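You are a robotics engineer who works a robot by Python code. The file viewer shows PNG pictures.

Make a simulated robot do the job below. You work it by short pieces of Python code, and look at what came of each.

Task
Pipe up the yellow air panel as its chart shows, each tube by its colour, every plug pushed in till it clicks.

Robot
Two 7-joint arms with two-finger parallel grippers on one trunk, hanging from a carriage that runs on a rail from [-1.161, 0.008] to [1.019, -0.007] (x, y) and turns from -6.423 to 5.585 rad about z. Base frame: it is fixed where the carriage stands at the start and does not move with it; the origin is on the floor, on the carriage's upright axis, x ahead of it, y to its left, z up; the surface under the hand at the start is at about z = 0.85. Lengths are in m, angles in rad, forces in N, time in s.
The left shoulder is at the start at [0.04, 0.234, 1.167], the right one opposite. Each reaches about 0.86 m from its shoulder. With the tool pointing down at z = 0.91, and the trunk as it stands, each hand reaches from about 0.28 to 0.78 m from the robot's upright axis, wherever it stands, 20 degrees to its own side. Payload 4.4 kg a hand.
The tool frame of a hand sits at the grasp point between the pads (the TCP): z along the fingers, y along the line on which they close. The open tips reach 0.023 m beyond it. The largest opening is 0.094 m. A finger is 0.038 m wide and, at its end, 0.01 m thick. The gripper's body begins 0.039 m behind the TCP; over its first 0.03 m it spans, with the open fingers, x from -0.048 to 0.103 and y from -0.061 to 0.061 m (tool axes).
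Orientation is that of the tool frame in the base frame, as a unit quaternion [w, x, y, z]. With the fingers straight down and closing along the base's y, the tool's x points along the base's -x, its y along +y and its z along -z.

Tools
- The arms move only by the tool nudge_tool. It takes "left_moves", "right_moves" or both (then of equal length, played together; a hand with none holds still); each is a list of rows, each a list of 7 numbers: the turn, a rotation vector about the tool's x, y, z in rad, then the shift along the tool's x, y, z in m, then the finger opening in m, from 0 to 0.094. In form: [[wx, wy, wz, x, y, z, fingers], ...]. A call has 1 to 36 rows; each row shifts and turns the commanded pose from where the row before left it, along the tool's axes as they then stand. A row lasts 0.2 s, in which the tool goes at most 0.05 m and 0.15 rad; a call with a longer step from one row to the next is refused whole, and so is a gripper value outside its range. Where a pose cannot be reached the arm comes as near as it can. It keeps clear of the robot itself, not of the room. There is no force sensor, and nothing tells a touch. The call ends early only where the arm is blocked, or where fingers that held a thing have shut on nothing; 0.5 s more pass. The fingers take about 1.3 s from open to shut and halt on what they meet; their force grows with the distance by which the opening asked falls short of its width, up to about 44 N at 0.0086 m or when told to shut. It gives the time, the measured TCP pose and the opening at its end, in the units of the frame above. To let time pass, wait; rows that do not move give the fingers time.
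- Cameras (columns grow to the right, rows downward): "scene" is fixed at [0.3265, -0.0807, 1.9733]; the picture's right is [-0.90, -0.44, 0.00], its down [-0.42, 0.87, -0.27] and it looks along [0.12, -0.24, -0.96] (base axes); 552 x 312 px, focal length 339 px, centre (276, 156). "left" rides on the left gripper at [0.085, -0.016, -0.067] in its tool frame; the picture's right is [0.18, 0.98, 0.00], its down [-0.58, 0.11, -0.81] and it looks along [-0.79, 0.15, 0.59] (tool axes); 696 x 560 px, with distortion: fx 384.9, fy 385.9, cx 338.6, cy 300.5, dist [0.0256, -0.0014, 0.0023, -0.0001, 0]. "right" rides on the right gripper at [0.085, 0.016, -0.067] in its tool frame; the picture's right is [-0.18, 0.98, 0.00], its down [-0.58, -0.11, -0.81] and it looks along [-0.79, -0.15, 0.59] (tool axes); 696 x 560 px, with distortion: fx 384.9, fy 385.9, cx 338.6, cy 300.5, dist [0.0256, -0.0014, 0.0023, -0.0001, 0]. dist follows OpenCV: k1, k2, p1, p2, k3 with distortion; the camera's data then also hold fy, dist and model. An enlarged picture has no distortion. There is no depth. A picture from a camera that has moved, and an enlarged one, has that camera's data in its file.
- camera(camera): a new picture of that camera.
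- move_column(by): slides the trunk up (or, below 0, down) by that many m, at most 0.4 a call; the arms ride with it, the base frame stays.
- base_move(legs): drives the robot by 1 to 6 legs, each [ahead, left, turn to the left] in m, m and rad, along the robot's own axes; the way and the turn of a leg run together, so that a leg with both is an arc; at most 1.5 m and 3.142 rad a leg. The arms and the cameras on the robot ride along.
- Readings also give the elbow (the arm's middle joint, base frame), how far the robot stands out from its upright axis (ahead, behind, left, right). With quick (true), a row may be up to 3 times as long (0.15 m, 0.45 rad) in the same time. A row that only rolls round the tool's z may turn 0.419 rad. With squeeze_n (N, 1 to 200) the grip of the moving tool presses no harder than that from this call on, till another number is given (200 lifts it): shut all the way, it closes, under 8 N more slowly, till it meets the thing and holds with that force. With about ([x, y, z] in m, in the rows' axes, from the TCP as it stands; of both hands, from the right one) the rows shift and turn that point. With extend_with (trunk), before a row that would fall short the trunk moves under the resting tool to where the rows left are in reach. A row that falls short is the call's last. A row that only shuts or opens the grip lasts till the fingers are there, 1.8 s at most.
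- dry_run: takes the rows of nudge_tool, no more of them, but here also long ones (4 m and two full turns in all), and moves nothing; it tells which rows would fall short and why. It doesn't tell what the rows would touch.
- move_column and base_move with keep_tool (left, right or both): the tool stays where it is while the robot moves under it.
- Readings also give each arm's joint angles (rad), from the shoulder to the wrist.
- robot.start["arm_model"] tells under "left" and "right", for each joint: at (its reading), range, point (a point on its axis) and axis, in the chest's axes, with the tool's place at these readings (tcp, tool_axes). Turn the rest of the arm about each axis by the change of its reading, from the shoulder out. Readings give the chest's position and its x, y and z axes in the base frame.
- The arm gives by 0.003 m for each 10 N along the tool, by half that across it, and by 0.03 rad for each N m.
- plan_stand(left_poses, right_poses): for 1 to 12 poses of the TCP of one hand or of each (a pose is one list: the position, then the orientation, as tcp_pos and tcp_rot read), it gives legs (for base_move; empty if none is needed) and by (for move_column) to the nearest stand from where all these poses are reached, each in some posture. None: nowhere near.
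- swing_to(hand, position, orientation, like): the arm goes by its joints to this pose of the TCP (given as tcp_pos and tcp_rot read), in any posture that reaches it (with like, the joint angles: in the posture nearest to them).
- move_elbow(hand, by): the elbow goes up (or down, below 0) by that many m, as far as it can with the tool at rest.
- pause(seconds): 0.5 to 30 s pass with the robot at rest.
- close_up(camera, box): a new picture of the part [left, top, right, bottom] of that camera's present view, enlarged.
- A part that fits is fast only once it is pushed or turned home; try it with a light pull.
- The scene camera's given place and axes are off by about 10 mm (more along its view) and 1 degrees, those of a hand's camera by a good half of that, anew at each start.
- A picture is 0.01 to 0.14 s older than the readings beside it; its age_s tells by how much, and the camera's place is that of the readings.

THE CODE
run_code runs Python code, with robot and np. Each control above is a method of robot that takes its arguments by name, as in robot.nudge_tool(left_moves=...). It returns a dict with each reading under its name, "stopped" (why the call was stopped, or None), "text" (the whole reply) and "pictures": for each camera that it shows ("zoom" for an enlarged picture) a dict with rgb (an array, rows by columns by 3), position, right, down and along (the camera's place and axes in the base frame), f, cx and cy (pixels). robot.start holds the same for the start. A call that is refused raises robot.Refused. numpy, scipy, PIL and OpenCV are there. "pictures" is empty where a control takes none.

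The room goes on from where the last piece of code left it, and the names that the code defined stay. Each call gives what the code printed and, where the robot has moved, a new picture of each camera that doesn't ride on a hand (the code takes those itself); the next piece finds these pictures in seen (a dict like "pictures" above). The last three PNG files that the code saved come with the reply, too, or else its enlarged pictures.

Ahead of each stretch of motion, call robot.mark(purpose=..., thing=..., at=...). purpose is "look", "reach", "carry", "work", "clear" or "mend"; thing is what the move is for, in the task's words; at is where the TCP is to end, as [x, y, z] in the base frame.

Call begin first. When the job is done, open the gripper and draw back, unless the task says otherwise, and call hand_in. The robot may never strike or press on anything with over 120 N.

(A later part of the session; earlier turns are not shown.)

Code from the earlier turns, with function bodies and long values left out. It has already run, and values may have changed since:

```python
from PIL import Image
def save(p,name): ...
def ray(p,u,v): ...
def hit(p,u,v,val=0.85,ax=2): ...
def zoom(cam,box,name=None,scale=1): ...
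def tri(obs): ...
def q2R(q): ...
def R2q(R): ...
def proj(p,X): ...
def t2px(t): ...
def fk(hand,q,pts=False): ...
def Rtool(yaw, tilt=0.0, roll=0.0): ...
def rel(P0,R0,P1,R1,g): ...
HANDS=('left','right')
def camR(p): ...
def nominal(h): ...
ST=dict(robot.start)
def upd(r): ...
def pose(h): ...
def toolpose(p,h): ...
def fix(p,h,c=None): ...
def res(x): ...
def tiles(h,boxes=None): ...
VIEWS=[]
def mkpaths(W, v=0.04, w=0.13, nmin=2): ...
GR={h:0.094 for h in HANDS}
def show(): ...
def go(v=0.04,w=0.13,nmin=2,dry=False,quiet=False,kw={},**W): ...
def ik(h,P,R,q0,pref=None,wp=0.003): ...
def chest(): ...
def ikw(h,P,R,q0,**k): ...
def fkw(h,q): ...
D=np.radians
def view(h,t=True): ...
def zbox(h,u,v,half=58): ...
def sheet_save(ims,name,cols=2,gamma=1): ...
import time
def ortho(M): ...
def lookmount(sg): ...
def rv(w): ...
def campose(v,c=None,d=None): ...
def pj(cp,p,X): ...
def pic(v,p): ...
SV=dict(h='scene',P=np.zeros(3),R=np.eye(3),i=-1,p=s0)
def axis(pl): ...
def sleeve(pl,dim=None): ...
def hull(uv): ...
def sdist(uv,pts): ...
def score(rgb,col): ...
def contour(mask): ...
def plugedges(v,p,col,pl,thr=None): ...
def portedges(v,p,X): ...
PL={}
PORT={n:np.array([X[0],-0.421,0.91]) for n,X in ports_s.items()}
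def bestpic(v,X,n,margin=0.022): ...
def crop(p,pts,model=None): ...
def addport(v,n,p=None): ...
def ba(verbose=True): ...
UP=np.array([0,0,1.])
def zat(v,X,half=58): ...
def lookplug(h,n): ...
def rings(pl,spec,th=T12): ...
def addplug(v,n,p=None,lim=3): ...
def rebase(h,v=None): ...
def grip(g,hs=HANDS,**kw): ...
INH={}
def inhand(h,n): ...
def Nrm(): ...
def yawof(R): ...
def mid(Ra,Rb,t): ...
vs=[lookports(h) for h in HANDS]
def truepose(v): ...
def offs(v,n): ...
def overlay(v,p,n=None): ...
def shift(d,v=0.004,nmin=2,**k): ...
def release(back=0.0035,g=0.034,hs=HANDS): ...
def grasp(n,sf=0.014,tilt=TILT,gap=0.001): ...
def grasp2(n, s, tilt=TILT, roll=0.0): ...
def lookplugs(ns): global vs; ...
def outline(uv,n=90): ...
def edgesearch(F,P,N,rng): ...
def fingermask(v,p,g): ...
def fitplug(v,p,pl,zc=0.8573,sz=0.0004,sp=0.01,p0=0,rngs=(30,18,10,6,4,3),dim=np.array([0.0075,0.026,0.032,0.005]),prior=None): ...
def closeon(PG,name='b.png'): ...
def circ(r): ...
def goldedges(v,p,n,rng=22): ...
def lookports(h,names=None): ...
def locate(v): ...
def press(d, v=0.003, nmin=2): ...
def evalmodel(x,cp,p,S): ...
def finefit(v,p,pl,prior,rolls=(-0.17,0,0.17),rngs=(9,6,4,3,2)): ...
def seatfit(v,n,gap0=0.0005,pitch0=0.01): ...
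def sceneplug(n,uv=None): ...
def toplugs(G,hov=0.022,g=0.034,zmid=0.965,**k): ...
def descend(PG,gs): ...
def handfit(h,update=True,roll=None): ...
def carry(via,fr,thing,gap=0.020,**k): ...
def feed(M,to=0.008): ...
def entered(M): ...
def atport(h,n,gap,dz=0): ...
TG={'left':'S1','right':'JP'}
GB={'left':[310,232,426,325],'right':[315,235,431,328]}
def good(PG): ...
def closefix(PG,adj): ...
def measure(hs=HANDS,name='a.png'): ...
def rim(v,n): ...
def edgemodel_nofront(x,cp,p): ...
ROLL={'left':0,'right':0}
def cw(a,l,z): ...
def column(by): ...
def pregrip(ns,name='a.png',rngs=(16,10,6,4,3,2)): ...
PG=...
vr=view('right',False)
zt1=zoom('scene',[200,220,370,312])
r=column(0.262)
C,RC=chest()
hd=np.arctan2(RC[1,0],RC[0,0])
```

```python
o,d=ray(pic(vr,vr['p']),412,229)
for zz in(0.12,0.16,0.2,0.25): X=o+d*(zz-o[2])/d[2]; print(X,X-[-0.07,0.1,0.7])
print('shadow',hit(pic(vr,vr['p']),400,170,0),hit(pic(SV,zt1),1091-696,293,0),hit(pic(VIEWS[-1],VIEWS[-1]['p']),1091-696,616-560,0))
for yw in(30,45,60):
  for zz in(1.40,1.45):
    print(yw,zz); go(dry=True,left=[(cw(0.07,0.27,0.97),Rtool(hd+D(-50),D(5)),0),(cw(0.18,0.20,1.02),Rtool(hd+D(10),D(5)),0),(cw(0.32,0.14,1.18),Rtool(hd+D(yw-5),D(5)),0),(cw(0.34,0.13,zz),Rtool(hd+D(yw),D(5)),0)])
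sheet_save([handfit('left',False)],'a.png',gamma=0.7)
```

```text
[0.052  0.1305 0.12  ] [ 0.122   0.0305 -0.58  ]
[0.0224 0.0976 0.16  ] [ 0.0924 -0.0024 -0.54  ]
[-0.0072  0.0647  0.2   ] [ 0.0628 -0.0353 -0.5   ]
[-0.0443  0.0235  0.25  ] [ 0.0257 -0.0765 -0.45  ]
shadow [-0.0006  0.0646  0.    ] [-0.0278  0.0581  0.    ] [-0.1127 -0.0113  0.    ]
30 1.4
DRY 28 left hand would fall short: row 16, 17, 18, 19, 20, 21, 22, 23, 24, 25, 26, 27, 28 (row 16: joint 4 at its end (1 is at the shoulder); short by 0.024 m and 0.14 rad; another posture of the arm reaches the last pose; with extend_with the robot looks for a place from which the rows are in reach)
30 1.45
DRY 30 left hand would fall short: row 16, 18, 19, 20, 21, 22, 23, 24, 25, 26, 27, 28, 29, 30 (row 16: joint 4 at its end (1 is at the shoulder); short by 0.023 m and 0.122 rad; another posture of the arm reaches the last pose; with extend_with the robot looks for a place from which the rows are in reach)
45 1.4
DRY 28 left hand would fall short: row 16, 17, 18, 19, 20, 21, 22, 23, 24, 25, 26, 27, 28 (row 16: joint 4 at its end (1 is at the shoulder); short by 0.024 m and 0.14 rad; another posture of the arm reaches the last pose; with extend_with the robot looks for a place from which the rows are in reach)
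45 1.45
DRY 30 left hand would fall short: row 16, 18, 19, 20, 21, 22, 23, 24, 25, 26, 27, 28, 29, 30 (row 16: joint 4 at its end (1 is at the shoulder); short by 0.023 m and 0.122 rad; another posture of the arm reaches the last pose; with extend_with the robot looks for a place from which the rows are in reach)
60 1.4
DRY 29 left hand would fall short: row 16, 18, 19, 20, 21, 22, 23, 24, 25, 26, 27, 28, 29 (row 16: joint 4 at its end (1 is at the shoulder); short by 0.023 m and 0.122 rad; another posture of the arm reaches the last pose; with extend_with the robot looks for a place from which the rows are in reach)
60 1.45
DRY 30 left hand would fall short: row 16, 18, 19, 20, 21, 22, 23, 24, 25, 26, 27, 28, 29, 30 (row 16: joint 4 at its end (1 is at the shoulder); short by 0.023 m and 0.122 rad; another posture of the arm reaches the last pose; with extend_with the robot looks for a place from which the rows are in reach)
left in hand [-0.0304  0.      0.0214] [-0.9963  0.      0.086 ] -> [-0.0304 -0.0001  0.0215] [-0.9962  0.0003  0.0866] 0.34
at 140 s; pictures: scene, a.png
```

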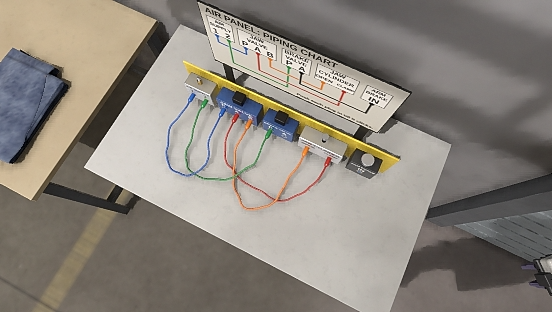

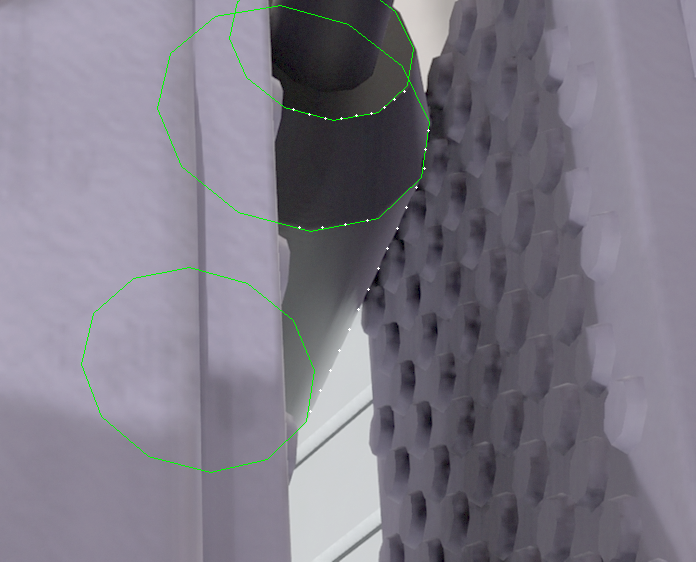

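```python
Wl=[(cw(0.07,0.27,0.965),Rtool(hd+D(-50),D(5)),0),(cw(0.20,0.19,1.01),Rtool(hd+D(10),D(5)),0),(cw(0.355,0.085,1.18),Rtool(hd+D(38),D(5)),0),(cw(0.37,0.05,1.485),Rtool(hd+D(42),D(5)),0)]
Wr=[(cw(0.27,-0.23-0.02*k,0.977),Rtool(hd+D(yw),D(4)),0.036) for k,yw in enumerate((55,5,-35,-80))]
robot.mark(purpose='mend',thing='black tube',at=list(map(float,Wl[-1][0])))
r=go(v=0.033,w=0.12,left=Wl,right=Wr)
if r: zoom('scene',[380,180,552,312],'a.png',2)
```

```text
left [-0.0717 -0.2803  1.4857] err mm [1.1 0.5 0.7] rot err [-0.003 -0.003  0.003] g 0.0134 q [2.049, 0.436, -1.429, 2.005, 2.046, -1.747, 2.358] elbow [0.183, -0.0943, 1.5944]
right [-0.413  -0.3821  0.978 ] err mm [-0.3 -0.9  1. ] rot err [ 0.     0.003 -0.003] g 0.0363 q [-0.194, 0.777, -0.457, 2.217, 0.503, -1.655, 2.133] elbow [-0.7143, -0.2757, 1.1524]
t 147.9 stopped None [-0.3154, 0.0029, -0.994] [0.436, 0.094, 0.429, 0.569] [-0.3138, 0.002, 1.4287]
at 148 s; pictures: scene, a.png
```

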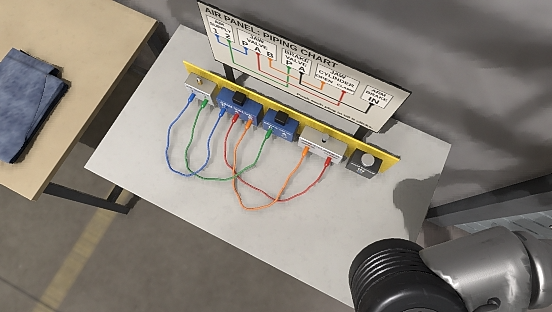

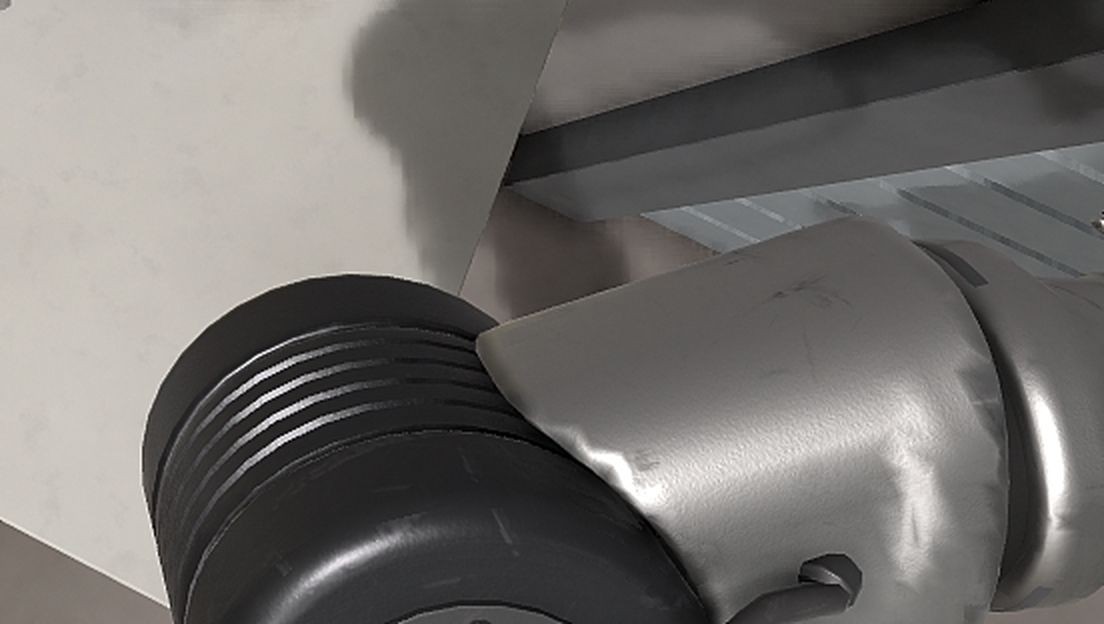

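```python
robot.mark(purpose='mend',thing='black tube',at=[0.16,-0.37,1.485])
r=upd(robot.base_move(legs=[[0,0,float(-np.pi/2-hd)],[0,0.425,0]]))
CMD={h:pose(h) for h in HANDS}; show()
zs=[zoom('scene',[300,150,460,290])]
time.sleep(0.4); zs.append(zoom('scene',[300,150,460,290]))
time.sleep(0.4); zs.append(zoom('scene',[300,150,460,290]))
time.sleep(0.4); zs.append(zoom('scene',[300,150,460,290]))
sheet_save(zs,'a.png',gamma=0.7)
```

```text
left [ 0.1571 -0.3693  1.4853] err mm [0. 0. 0.] rot err [0. 0. 0.] g 0.0134 q [2.049, 0.435, -1.428, 2.005, 2.046, -1.747, 2.36] elbow [0.4705, -0.3491, 1.5936]
right [-0.1866 -0.2716  0.9767] err mm [0. 0. 0.] rot err [0. 0. 0.] g 0.0363 q [-0.192, 0.777, -0.457, 2.217, 0.503, -1.655, 2.133] elbow [-0.3845, -0.0208, 1.1494]
t 160.1 stopped None [0.1032, 0.0, -1.564] [0.436, 0.094, 0.429, 0.569] [0.1006, -0.0003, 1.4276]
at 162 s; pictures: scene, a.png
```

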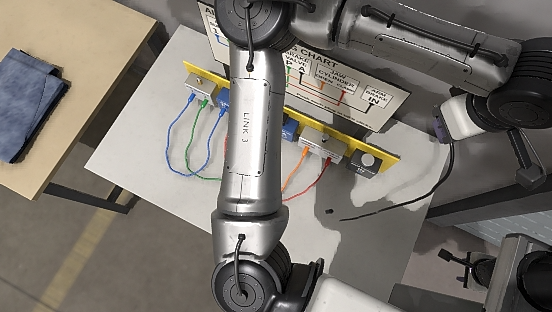

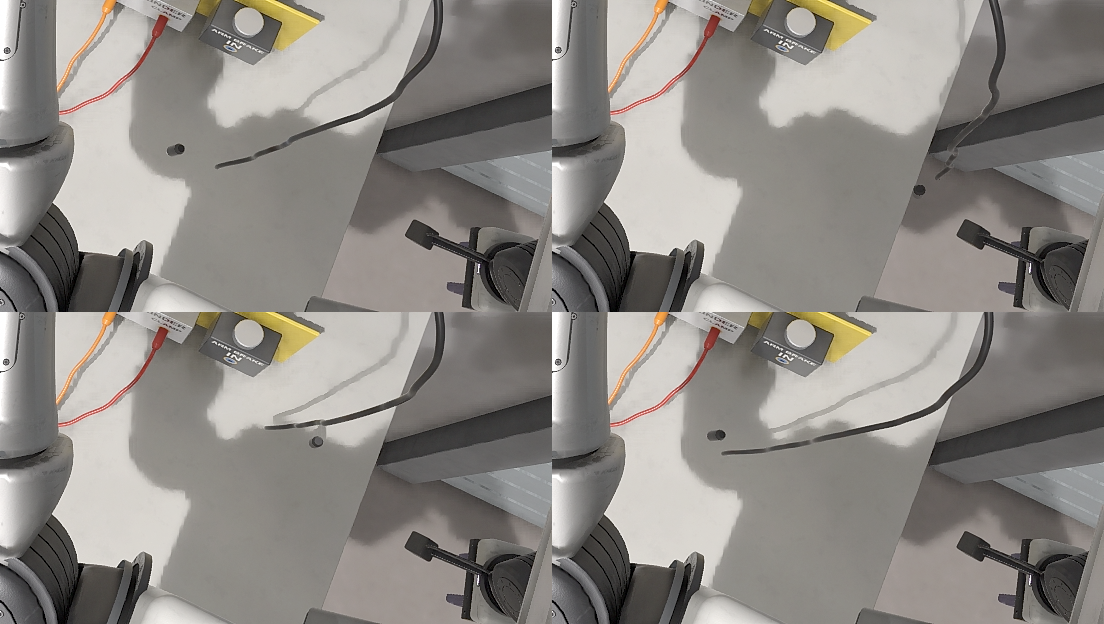

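```python
upd(robot.pause(seconds=8))
zs=[]
for k in range(6):
    zs.append(zoom('scene',[300,150,460,290])); time.sleep(0.12)
sheet_save(zs,'a.png',gamma=0.7); print(ST['t'])
```

```text
172.1
at 173 s; pictures: scene, a.png
```

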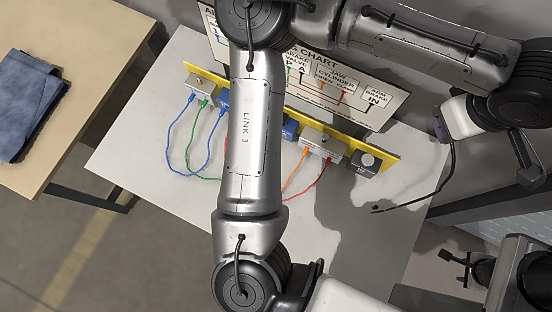

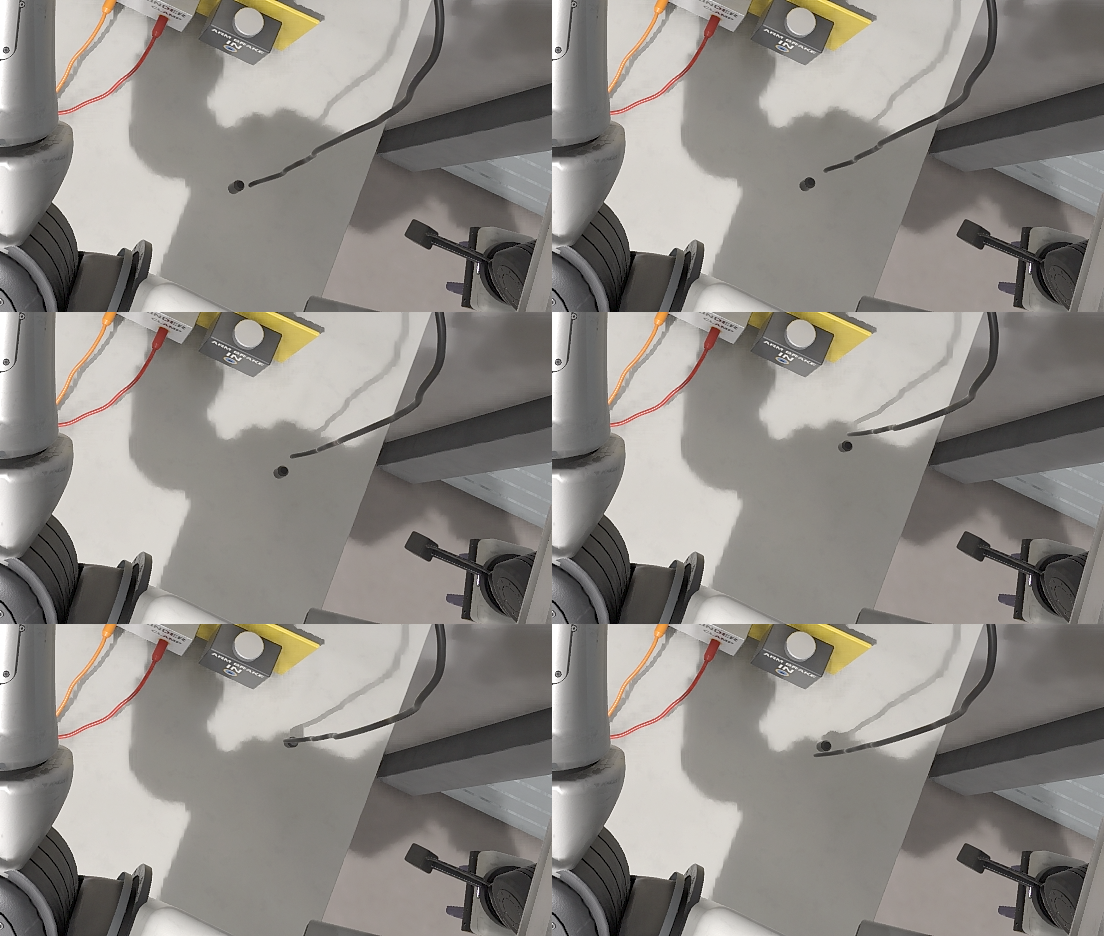

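```python
print(hit(pic(SV,zs[0]),262,153,0.90))
Wl=[([0.165,-0.335,1.44],Rtool(D(-45),D(5)),0),([0.25,-0.32,1.40],Rtool(D(-38),D(5)),0),([0.39,-0.30,1.318],Rtool(D(-28),D(5)),0),([0.52,-0.285,1.193],Rtool(D(-20),D(5)),0),([0.615,-0.275,1.05],Rtool(D(-15),D(5)),0)]
robot.mark(purpose='mend',thing='black tube',at=Wl[-1][0])
r=go(v=0.024,w=0.1,left=Wl)
if r: zs1=zoom('scene',[250,130,460,290],'a.png',2)
```

```text
[ 0.0875 -0.3098  0.9   ]
DRY 30 left hand would fall short: row 12, 13, 14, 15, 16, 17 (row 12: joint 4 at its end (1 is at the shoulder); short by 0.024 m and 0.017 rad; another posture of the arm reaches the last pose; with extend_with the robot looks for a place from which the rows are in reach)
at 174 s; pictures: scene
```

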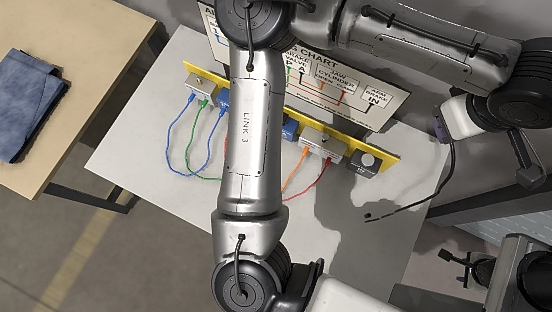

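```python
Wl=[([0.155,-0.335,1.44],Rtool(D(-45),D(5)),0),([0.25,-0.355,1.40],Rtool(D(-40),D(5)),0),([0.39,-0.355,1.318],Rtool(D(-32),D(5)),0),([0.52,-0.32,1.193],Rtool(D(-22),D(5)),0),([0.615,-0.28,1.05],Rtool(D(-15),D(5)),0)]
seq=[CMD['left']]+[(np.array(p),R) for p,R,g in Wl]+[(np.array([0.5,-0.3,0.98]),Rtool(D(-75),D(5))),atport('left','BA',-0.012)]
t=robot.dry_run(left_moves=[rel(*seq[i],*seq[i+1],0) for i in range(len(seq)-1)])['text']; print(t)
if 'every row' in t:
    r=go(v=0.024,w=0.1,left=Wl)
    if r: zs1=zoom('scene',[250,130,460,290],'a.png',2)
```

```text
every row is in reach
left [ 0.6159 -0.28    1.0503] err mm [0.9 0.  0.3] rot err [ 0.001 -0.002 -0.001] g 0.0134 q [1.258, 1.609, -1.977, 2.059, 1.091, -0.974, 1.927] elbow [0.7098, -0.0436, 1.4124]
right [-0.1858 -0.2723  0.9771] err mm [ 0.8 -0.7  0.4] rot err [-0.002 -0.002 -0.002] g 0.0363 q [-0.192, 0.777, -0.457, 2.218, 0.503, -1.655, 2.133] elbow [-0.3839, -0.0203, 1.1487]
t 182.7 stopped None [0.1037, 0.0, -1.564] [0.338, 0.094, 0.677, 0.569] [0.1012, 0.0003, 1.428]
at 183 s; pictures: scene, a.png
```

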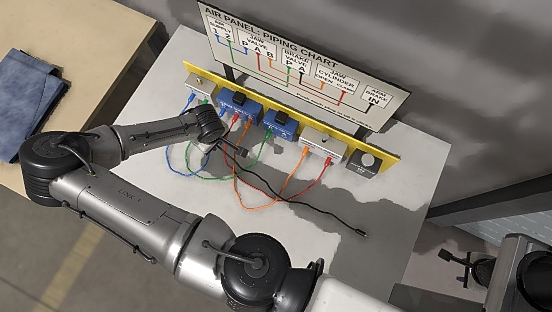

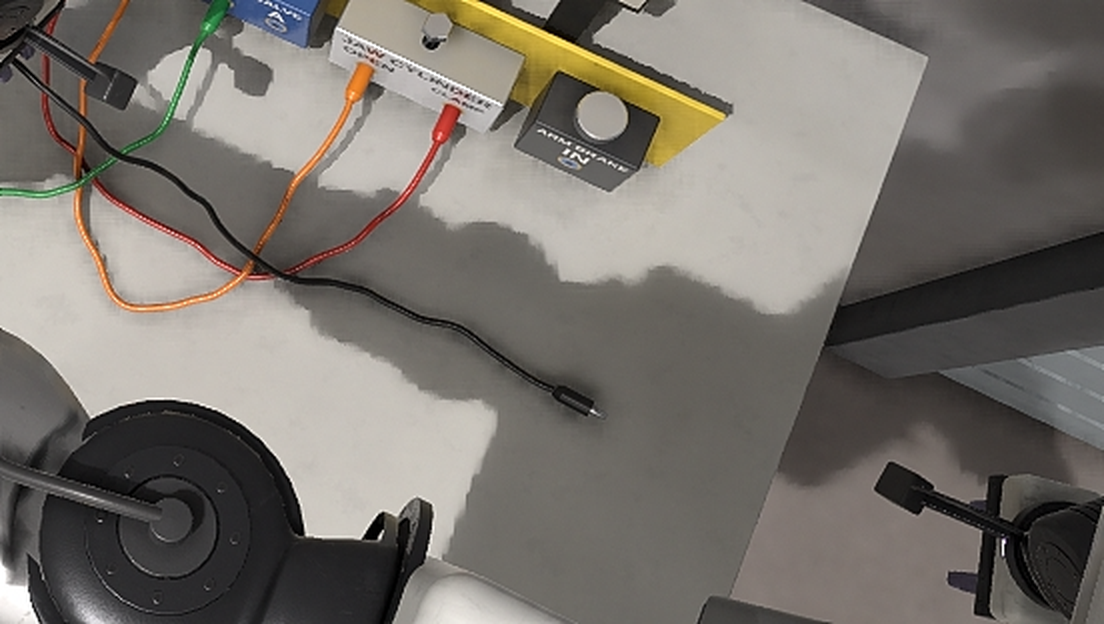

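```python
PL['bkR']=np.array([0,0,0.8575,D(175),0]); c=hit(pic(SV,zs1),572/2,399/2,0.8575); PL['bkR'][:3]=c+0.016*axis(PL['bkR'])
p=zat(SV,c,23); a=fitplug(SV,p,PL['bkR'],zc=0.8575,rngs=(8,5,3,2)); print(a[0],a[2]); PL['bkR']=a[0]
zk2=zat(SV,PORT['IN']+[0,-0.02,0.05],28)
v7=VIEWS[7]; t7=v7['tiles'][4]
sheet_save([a[3],zk2],'a.png',gamma=0.7); Image.fromarray(zk2['rgb']).point(lambda v:255*(v/255)**0.7).resize((1104,624),Image.LANCZOS).save('b.png'); sheet_save([t7],'c.png',gamma=0.6)
```

```text
[ 0.0856 -0.2584  0.8575  3.0968  0.0001] 0.6206013776265031
at 183 s; pictures: a.png, b.png, c.png
```

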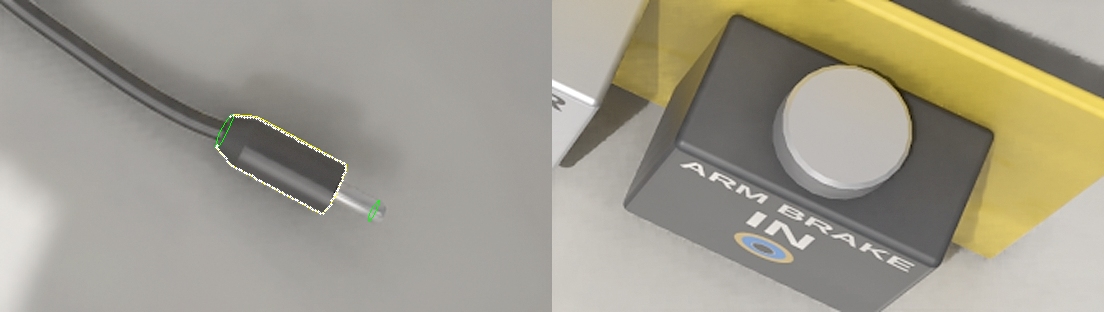

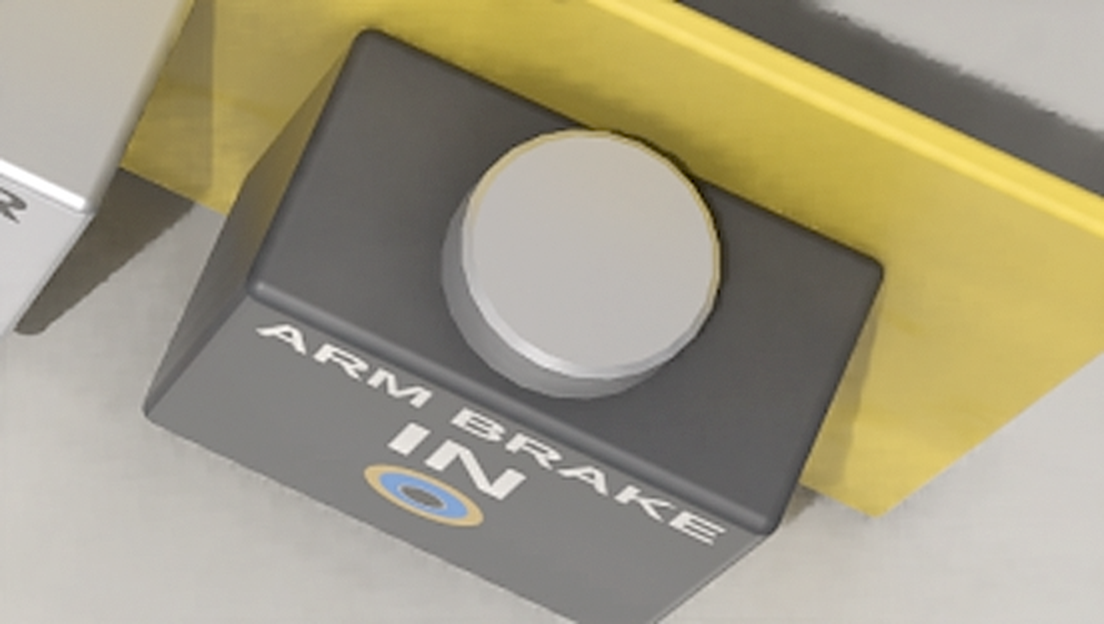

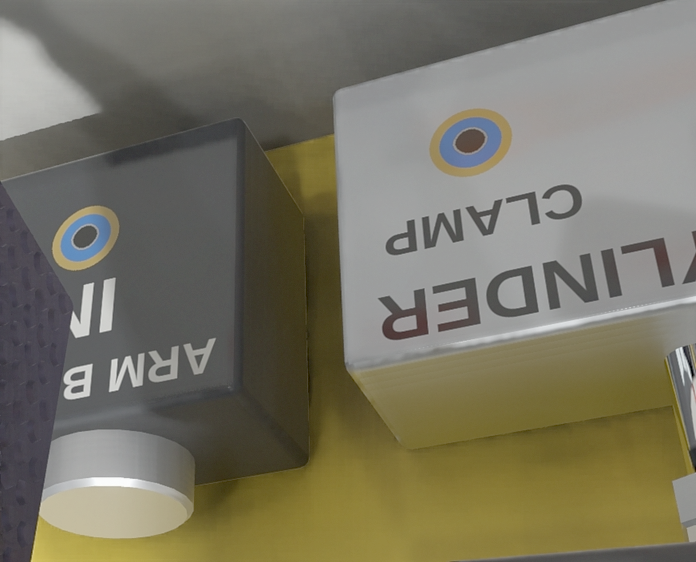

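```python
p7=pic(v7,t7); yI=PORT['IN'][1]
print('top edge',hit(p7,238,392,yI-0.0007,1),hit(p7,352,368,PORT['CL'][1]-0.0007,1),hit(p7,140,410,yI-0.0007,1))
pk=pic(SV,zk2)
for zt in(0.968,0.970):
    print(zt,'base',[ (hit(p7,u,w,zt)-PORT['IN'])[:2] for u,w in[(95,429),(150,433),(194,462)]],[ (hit(pk,u/2,w/2,zt)-PORT['IN'])[:2] for u,w in[(520,386),(442,270),(620,387),(248,292),(775,535)]])
for yy in(-0.004,-0.005): print(hit(p7,90,478,yI+yy,1)-PORT['IN'],hit(p7,92,487,yI+yy-0.0015,1)-PORT['IN'])
```

```text
top edge [ 0.2309 -0.4274  0.9651] [ 0.2584 -0.4281  0.9644] [ 0.2056 -0.4274  0.9648]
0.968 base [array([0.0082, 0.0002]), array([ 0.0191, -0.0069]), array([ 0.0211, -0.0268])] [array([ 0.0005, -0.0041]), array([ 0.0185, -0.0161]), array([-0.0135, -0.0108]), array([0.0443, 0.0005]), array([-0.0438,  0.0006])]
0.97 base [array([0.0106, 0.0039]), array([ 0.0212, -0.0032]), array([ 0.0232, -0.0227])] [array([ 0.0008, -0.0035]), array([ 0.0187, -0.0154]), array([-0.0132, -0.0101]), array([0.0445, 0.0012]), array([-0.0434,  0.0012])]
[ 0.0053 -0.004   0.0684] [ 0.0052 -0.0055  0.0701]
[ 0.0047 -0.005   0.0679] [ 0.0045 -0.0065  0.0696]
at 183 s; pictures: none, as the robot has not moved
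```

```python
NS={'right':'bkR'}; SH={'right':np.array([-0.0328,0,0.0237])}; TL={'right':D(9)}
Gr=grasp2('bkR',SH['right'],TL['right']); print(Gr[0],(Gr[0]+Gr[1]@[0.0185,0,0.023])[2])
robot.mark(purpose='reach',thing='black tube plug',at=list(map(float,Gr[0])))
r=go(right=[(Gr[0]+[-0.06,0,0.06],Gr[1],0.036),(Gr[0]+0.022*UP,Gr[1],0.036)])
if r:
    lookplugs(NS); PG=pregrip(NS,'b.png',rngs=(25,16,10,6,4,3,2))
```

```text
[ 0.1216 -0.26    0.8758] 0.8501553324008669
left [ 0.6155 -0.2802  1.0503] err mm [ 0.5 -0.2  0.3] rot err [-0.002  0.003 -0.001] g 0.0134 q [1.258, 1.613, -1.977, 2.059, 1.096, -0.965, 1.922] elbow [0.7159, -0.0435, 1.4126]
right [ 0.1213 -0.26    0.8997] err mm [-0.3  0.   1.9] rot err [-0.004  0.001 -0.001] g 0.0363 q [0.017, 0.028, -0.929, 1.696, -0.061, -1.813, 2.545] elbow [-0.115, -0.0669, 1.0537]
t 185.2 stopped None [0.1037, 0.0, -1.564] [0.338, 0.094, 0.677, 0.306] [0.1012, 0.0003, 1.4279]
right [ 0.0863 -0.2576  0.8606  3.089   0.0838 -0.585 ] in tool [-0.0285 -0.0009  0.0441] [-0.9972 -0.0064  0.0742] 0.41 69
at 185 s; pictures: scene, a.png, b.png
```

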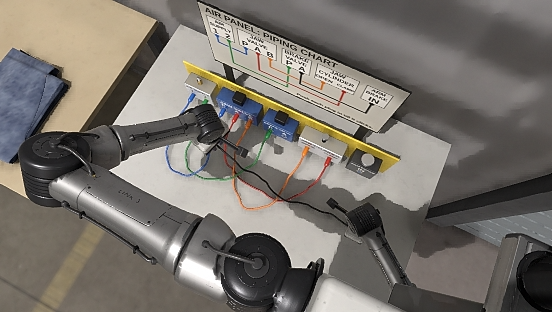

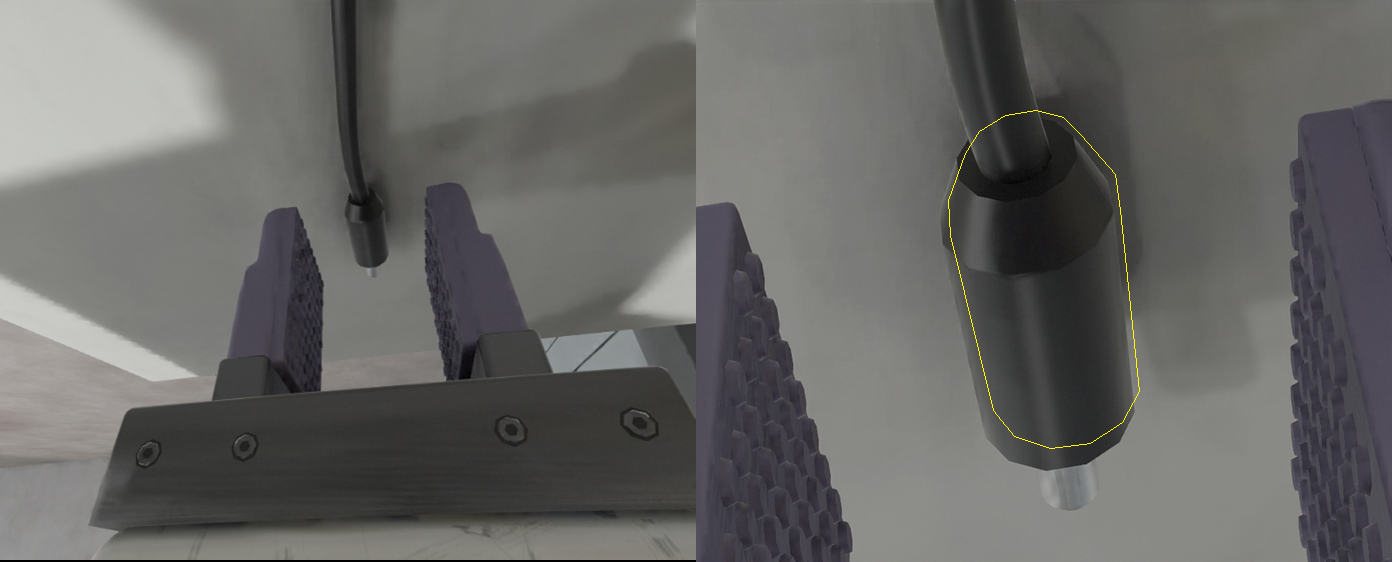

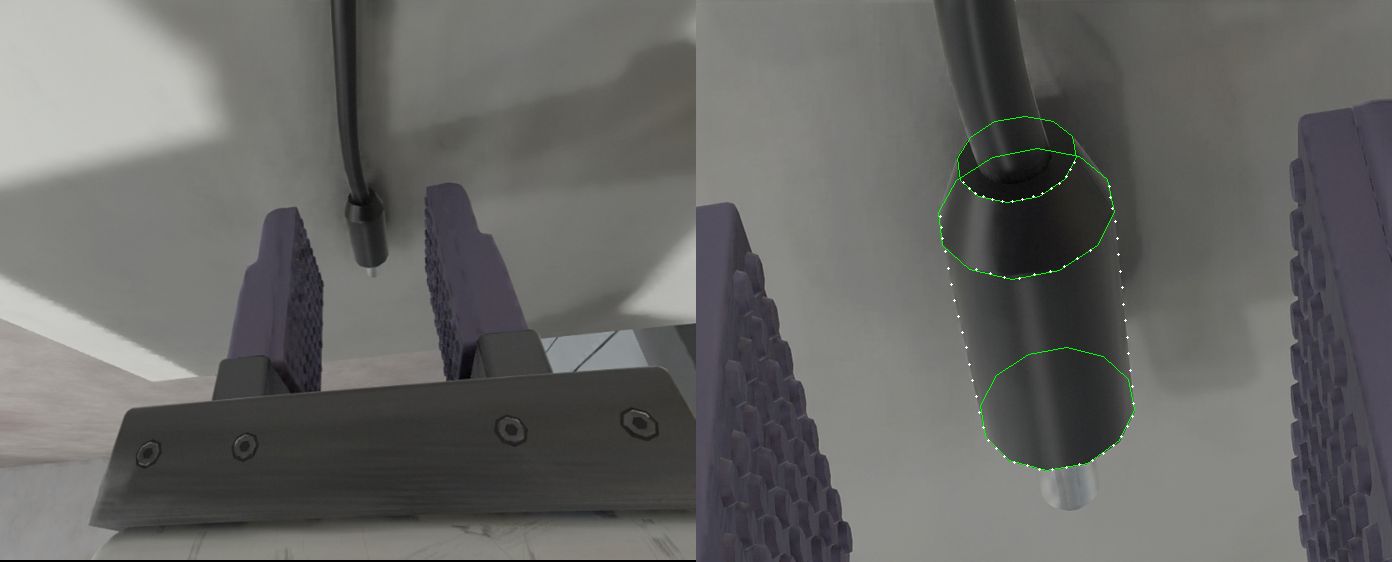

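```python
def freefit(n,rngs=(25,16,10,6,4,3,2)):
    lookplugs(NS); v=vs[0]; best=None; e1=np.array([-np.sin(PL[n][3]),np.cos(PL[n][3]),0])
    for d1,d2 in[(0,0),(1,1),(1,-1),(-1,1),(-1,-1)]:
        pl=PL[n].copy(); pl[:3]+=0.0012*d1*e1+0.002*d2*axis(pl)
        a=finefit(v,v['z'][n],pl,lambda x:[(x[2]-0.8575-0.026*max(x[4],0))/0.0015,x[4]/0.3],rngs=rngs)
        if best is None or a[2]/len(a[1])<best[2]/len(best[1]): best=a
    a=best; PG={v['h']:(v['R'].T@(a[0][:3]-v['P']),v['R'].T@axis(a[0]),a[2],a[0][:5])}; print(PG,a[0][5]); sheet_save([v['p'],a[3]],'a.png'); return PG
PL['bkR']=PG['right'][3].copy(); PG=freefit('bkR',(6,4,3,2)); PL['bkR']=PG['right'][3].copy()
robot.mark(purpose='carry',thing='black tube',at=[0.628,-0.28,0.96])
r=go(v=0.02,left=[([0.628,-0.28,0.96],Rtool(D(-15),D(5)),0)])
if r: PG=freefit('bkR'); zs1=zoom('scene',[200,100,420,280],'b.png',2)
```

```text
{'right': (array([-0.0295, -0.001 ,  0.0448]), array([-0.9982, -0.0062,  0.06  ]), np.float64(0.19690076589768843), array([ 0.0852, -0.2575,  0.8601,  3.0891,  0.098 ]))} -0.04409058585600404
left [ 0.629  -0.2798  0.9594] err mm [ 1.   0.2 -0.6] rot err [-0.002  0.003 -0.001] g 0.0134 q [1.166, 1.426, -2.129, 1.829, 1.016, -0.71, 2.021] elbow [0.7051, -0.1042, 1.3807]
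right [ 0.1211 -0.2598  0.8997] err mm [-0.5  0.2  1.9] rot err [-0.004  0.001 -0.001] g 0.0363 q [0.017, 0.028, -0.929, 1.696, -0.061, -1.813, 2.543] elbow [-0.1176, -0.0675, 1.054]
t 186.9 stopped None [0.1037, 0.0, -1.564] [0.341, 0.094, 0.67, 0.306] [0.1012, 0.0003, 1.4283]
{'right': (array([-0.0253,  0.0029,  0.0436]), array([-0.9916,  0.1153,  0.0578]), np.float64(0.4070626225199172), array([ 0.0891, -0.2614,  0.8606,  3.2115,  0.0995]))} -0.6220598909897017
at 187 s; pictures: scene, a.png, b.png
```

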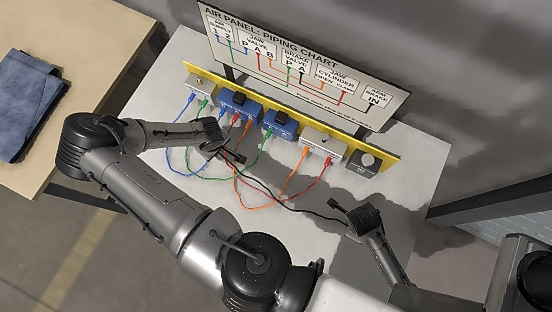

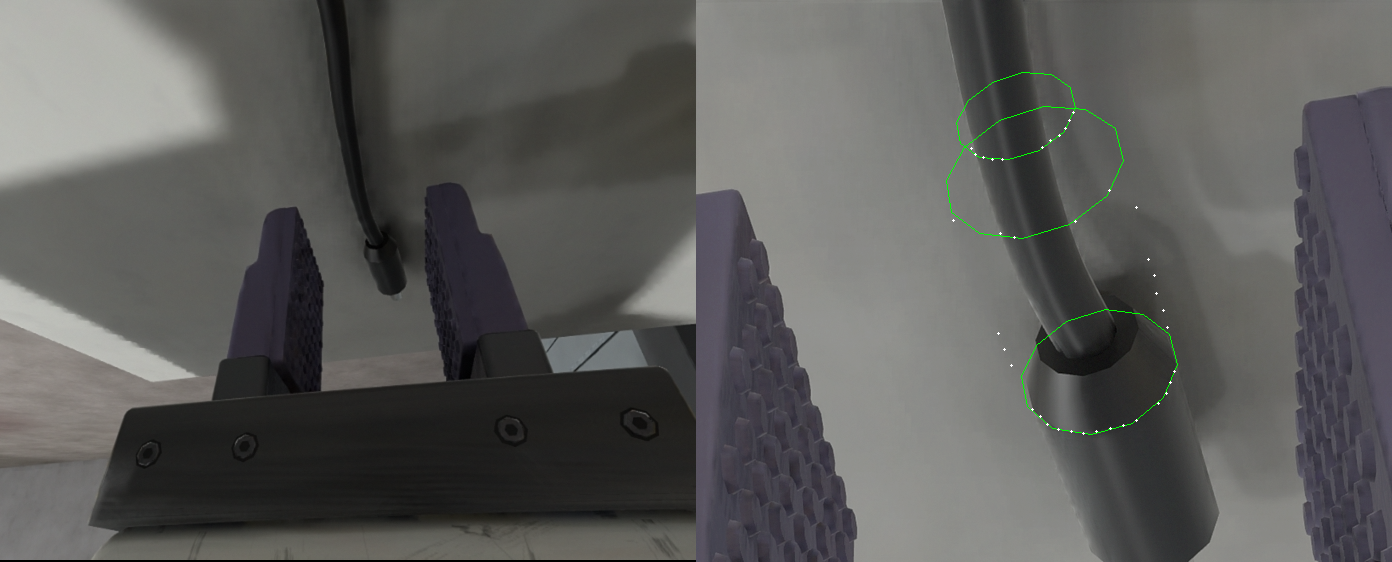

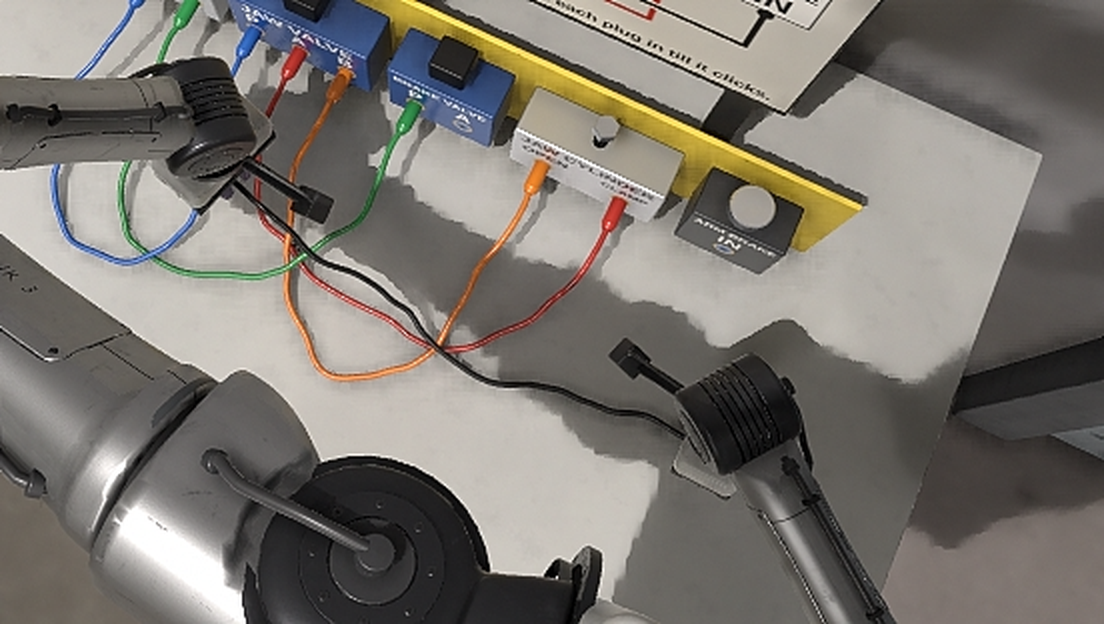

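```python
import inspect
print(pose('left')); print(pose('right'))
print(PL['bkR'], PG, INH, ROLL, TG, GB)
```

```text
(array([ 0.629 , -0.2798,  0.9594]), array([[-0.9622,  0.26  ,  0.0813],
       [ 0.2588,  0.9656, -0.0249],
       [-0.085 , -0.0029, -0.9964]]))
(array([ 0.1211, -0.2598,  0.8997]), array([[ 0.9865, -0.0458, -0.1574],
       [-0.0458, -0.9989,  0.0036],
       [-0.1574,  0.0036, -0.9875]]))
[ 0.0852 -0.2575  0.8601  3.0891  0.098 ] {'right': (array([-0.0253,  0.0029,  0.0436]), array([-0.9916,  0.1153,  0.0578]), np.float64(0.4070626225199172), array([ 0.0891, -0.2614,  0.8606,  3.2115,  0.0995]))} {'left': (array([-0.0304,  0.    ,  0.0214]), array([-0.9963,  0.    ,  0.086 ])), 'right': (array([-0.0289, -0.    ,  0.0195]), array([-0.9949,  0.    ,  0.1012]))} {'left': 0, 'right': 0} {'left': 'S1', 'right': 'JP'} {'left': [310, 234, 426, 327], 'right': [315, 235, 431, 328]}
at 187 s; pictures: none, as the robot has not moved
```

```python
v=view('right',False); vs=[v]
c=hit(pic(v,v['p']),385,267,0.8575); print(c)
yaw=3.25
PL['bkR']=np.r_[c+0.016*np.array([np.cos(yaw),np.sin(yaw),0]),yaw,0.03]
PG=freefit('bkR')
sc=robot.camera(camera='scene')['pictures']['scene']
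Image.fromarray(sc['rgb']).resize((1104,624),Image.LANCZOS).save('b.png')
```

```text
[ 0.0693 -0.2617  0.8575]
{'right': (array([-0.0563,  0.0063,  0.05  ]), array([-0.9894,  0.1275,  0.0694]), np.float64(0.30047588588146), array([ 0.0574, -0.2633,  0.8592,  3.2238,  0.0877]))} -0.16928367211830014
at 187 s; pictures: a.png, b.png
```

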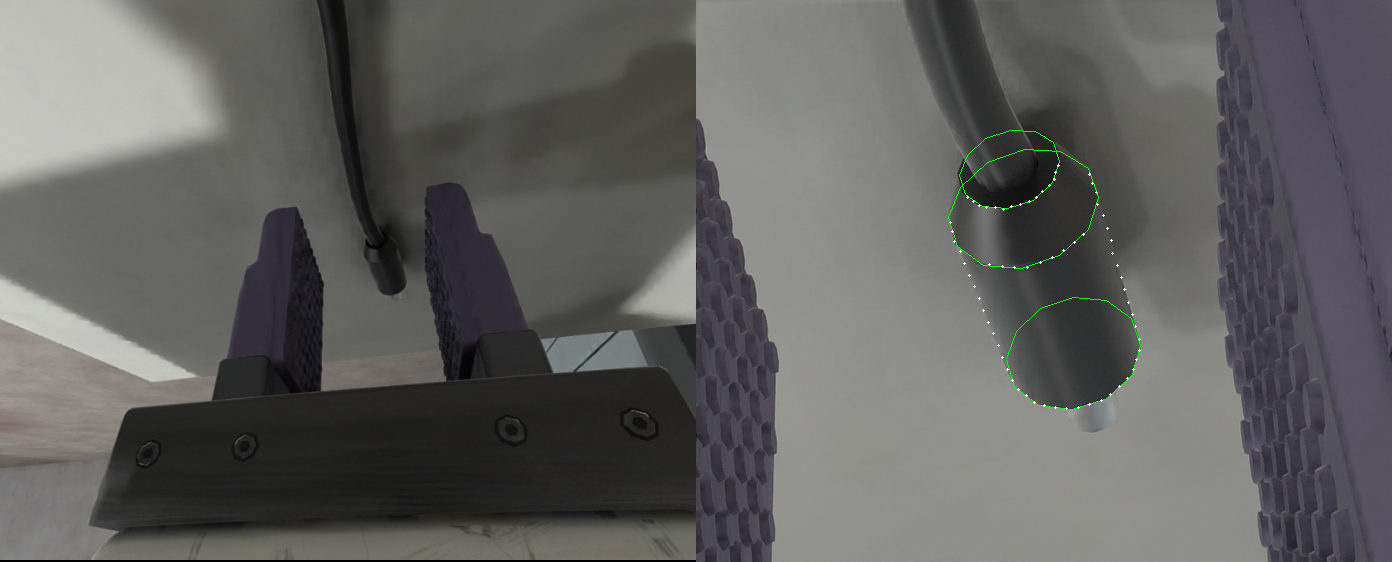

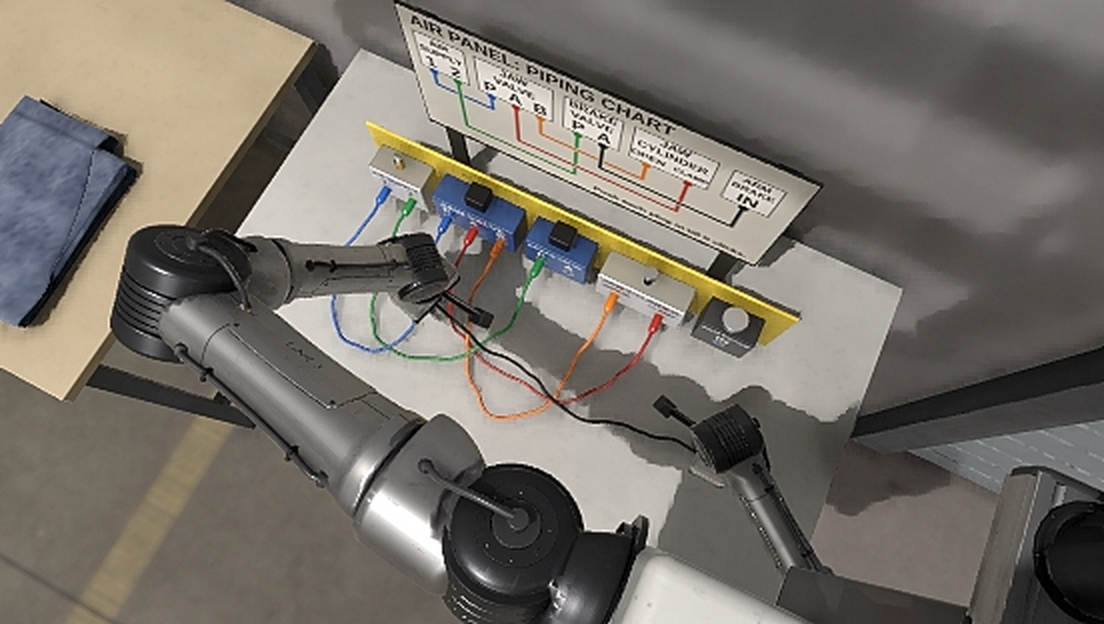

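```python
PL['bkR']=PG['right'][3].copy()
P,R=grasp2('bkR',SH['right'],TL['right']); print(P,R)
for x in (-0.008,0.008): print('tip',P+R@np.array([x,0,0.023]))
print('plug axis at tool x=0:', np.array(SH['right'])+ (R.T@axis(PL['bkR']))*(-SH['right'][0]/(R.T@axis(PL['bkR']))[0]))
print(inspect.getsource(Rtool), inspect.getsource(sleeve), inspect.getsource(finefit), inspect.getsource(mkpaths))
print(CMD, GR)
go(dry=True,right=[(P+0.012*UP,R,0.036),(P,R,0.036)])
```

```text
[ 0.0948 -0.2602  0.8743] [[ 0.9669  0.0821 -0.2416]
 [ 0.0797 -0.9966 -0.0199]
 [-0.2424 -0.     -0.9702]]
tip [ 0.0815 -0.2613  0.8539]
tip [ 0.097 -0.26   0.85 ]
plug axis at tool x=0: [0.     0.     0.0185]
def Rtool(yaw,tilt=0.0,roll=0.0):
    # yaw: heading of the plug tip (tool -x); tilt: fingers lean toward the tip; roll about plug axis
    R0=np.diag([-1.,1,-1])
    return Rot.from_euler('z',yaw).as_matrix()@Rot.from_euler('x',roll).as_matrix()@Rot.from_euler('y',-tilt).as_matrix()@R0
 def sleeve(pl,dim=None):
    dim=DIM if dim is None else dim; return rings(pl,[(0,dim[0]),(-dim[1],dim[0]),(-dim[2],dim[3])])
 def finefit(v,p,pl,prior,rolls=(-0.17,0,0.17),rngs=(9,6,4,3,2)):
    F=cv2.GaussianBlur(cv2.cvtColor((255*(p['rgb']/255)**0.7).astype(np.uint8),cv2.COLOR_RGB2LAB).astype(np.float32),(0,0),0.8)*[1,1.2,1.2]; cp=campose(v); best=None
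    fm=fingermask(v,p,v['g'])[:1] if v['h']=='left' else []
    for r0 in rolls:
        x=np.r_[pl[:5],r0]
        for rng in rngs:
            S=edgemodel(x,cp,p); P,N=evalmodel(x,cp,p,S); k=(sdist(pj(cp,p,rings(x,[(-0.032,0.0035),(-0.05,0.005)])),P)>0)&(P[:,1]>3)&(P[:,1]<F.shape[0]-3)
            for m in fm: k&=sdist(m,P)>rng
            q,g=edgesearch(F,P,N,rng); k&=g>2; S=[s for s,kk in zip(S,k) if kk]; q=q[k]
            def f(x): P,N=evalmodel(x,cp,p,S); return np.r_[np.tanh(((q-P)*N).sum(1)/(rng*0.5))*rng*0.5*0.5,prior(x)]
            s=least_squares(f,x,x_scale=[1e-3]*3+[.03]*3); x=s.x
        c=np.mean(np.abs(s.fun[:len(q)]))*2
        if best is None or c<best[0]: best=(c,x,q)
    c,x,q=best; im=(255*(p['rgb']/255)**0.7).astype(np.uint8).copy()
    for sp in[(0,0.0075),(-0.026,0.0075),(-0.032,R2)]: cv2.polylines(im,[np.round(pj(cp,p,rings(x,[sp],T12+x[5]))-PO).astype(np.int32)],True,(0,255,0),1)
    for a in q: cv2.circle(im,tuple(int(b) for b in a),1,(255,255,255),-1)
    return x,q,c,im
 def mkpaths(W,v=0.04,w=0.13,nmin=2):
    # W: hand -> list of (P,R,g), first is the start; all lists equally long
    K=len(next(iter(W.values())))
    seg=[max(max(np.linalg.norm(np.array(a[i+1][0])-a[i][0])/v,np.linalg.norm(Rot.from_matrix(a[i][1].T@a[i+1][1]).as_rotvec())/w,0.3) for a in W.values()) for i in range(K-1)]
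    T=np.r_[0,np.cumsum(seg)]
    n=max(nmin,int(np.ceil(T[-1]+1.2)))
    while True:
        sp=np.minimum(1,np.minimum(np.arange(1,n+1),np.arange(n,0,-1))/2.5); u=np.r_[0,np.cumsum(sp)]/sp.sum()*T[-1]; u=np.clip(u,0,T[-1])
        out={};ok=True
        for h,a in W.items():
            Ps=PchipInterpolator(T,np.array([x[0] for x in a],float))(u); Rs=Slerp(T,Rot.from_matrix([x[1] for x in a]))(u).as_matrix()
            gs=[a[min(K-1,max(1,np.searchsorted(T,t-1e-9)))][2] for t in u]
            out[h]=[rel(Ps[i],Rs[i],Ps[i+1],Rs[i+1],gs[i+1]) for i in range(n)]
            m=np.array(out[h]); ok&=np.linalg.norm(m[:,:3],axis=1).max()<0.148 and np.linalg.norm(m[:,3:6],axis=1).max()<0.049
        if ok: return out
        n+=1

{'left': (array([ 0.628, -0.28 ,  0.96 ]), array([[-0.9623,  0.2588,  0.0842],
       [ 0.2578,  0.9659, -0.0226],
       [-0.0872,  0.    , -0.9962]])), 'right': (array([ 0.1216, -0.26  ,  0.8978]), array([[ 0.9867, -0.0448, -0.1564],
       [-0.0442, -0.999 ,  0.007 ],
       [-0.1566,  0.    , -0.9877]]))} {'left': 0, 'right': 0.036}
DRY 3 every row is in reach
at 187 s; pictures: scene
```

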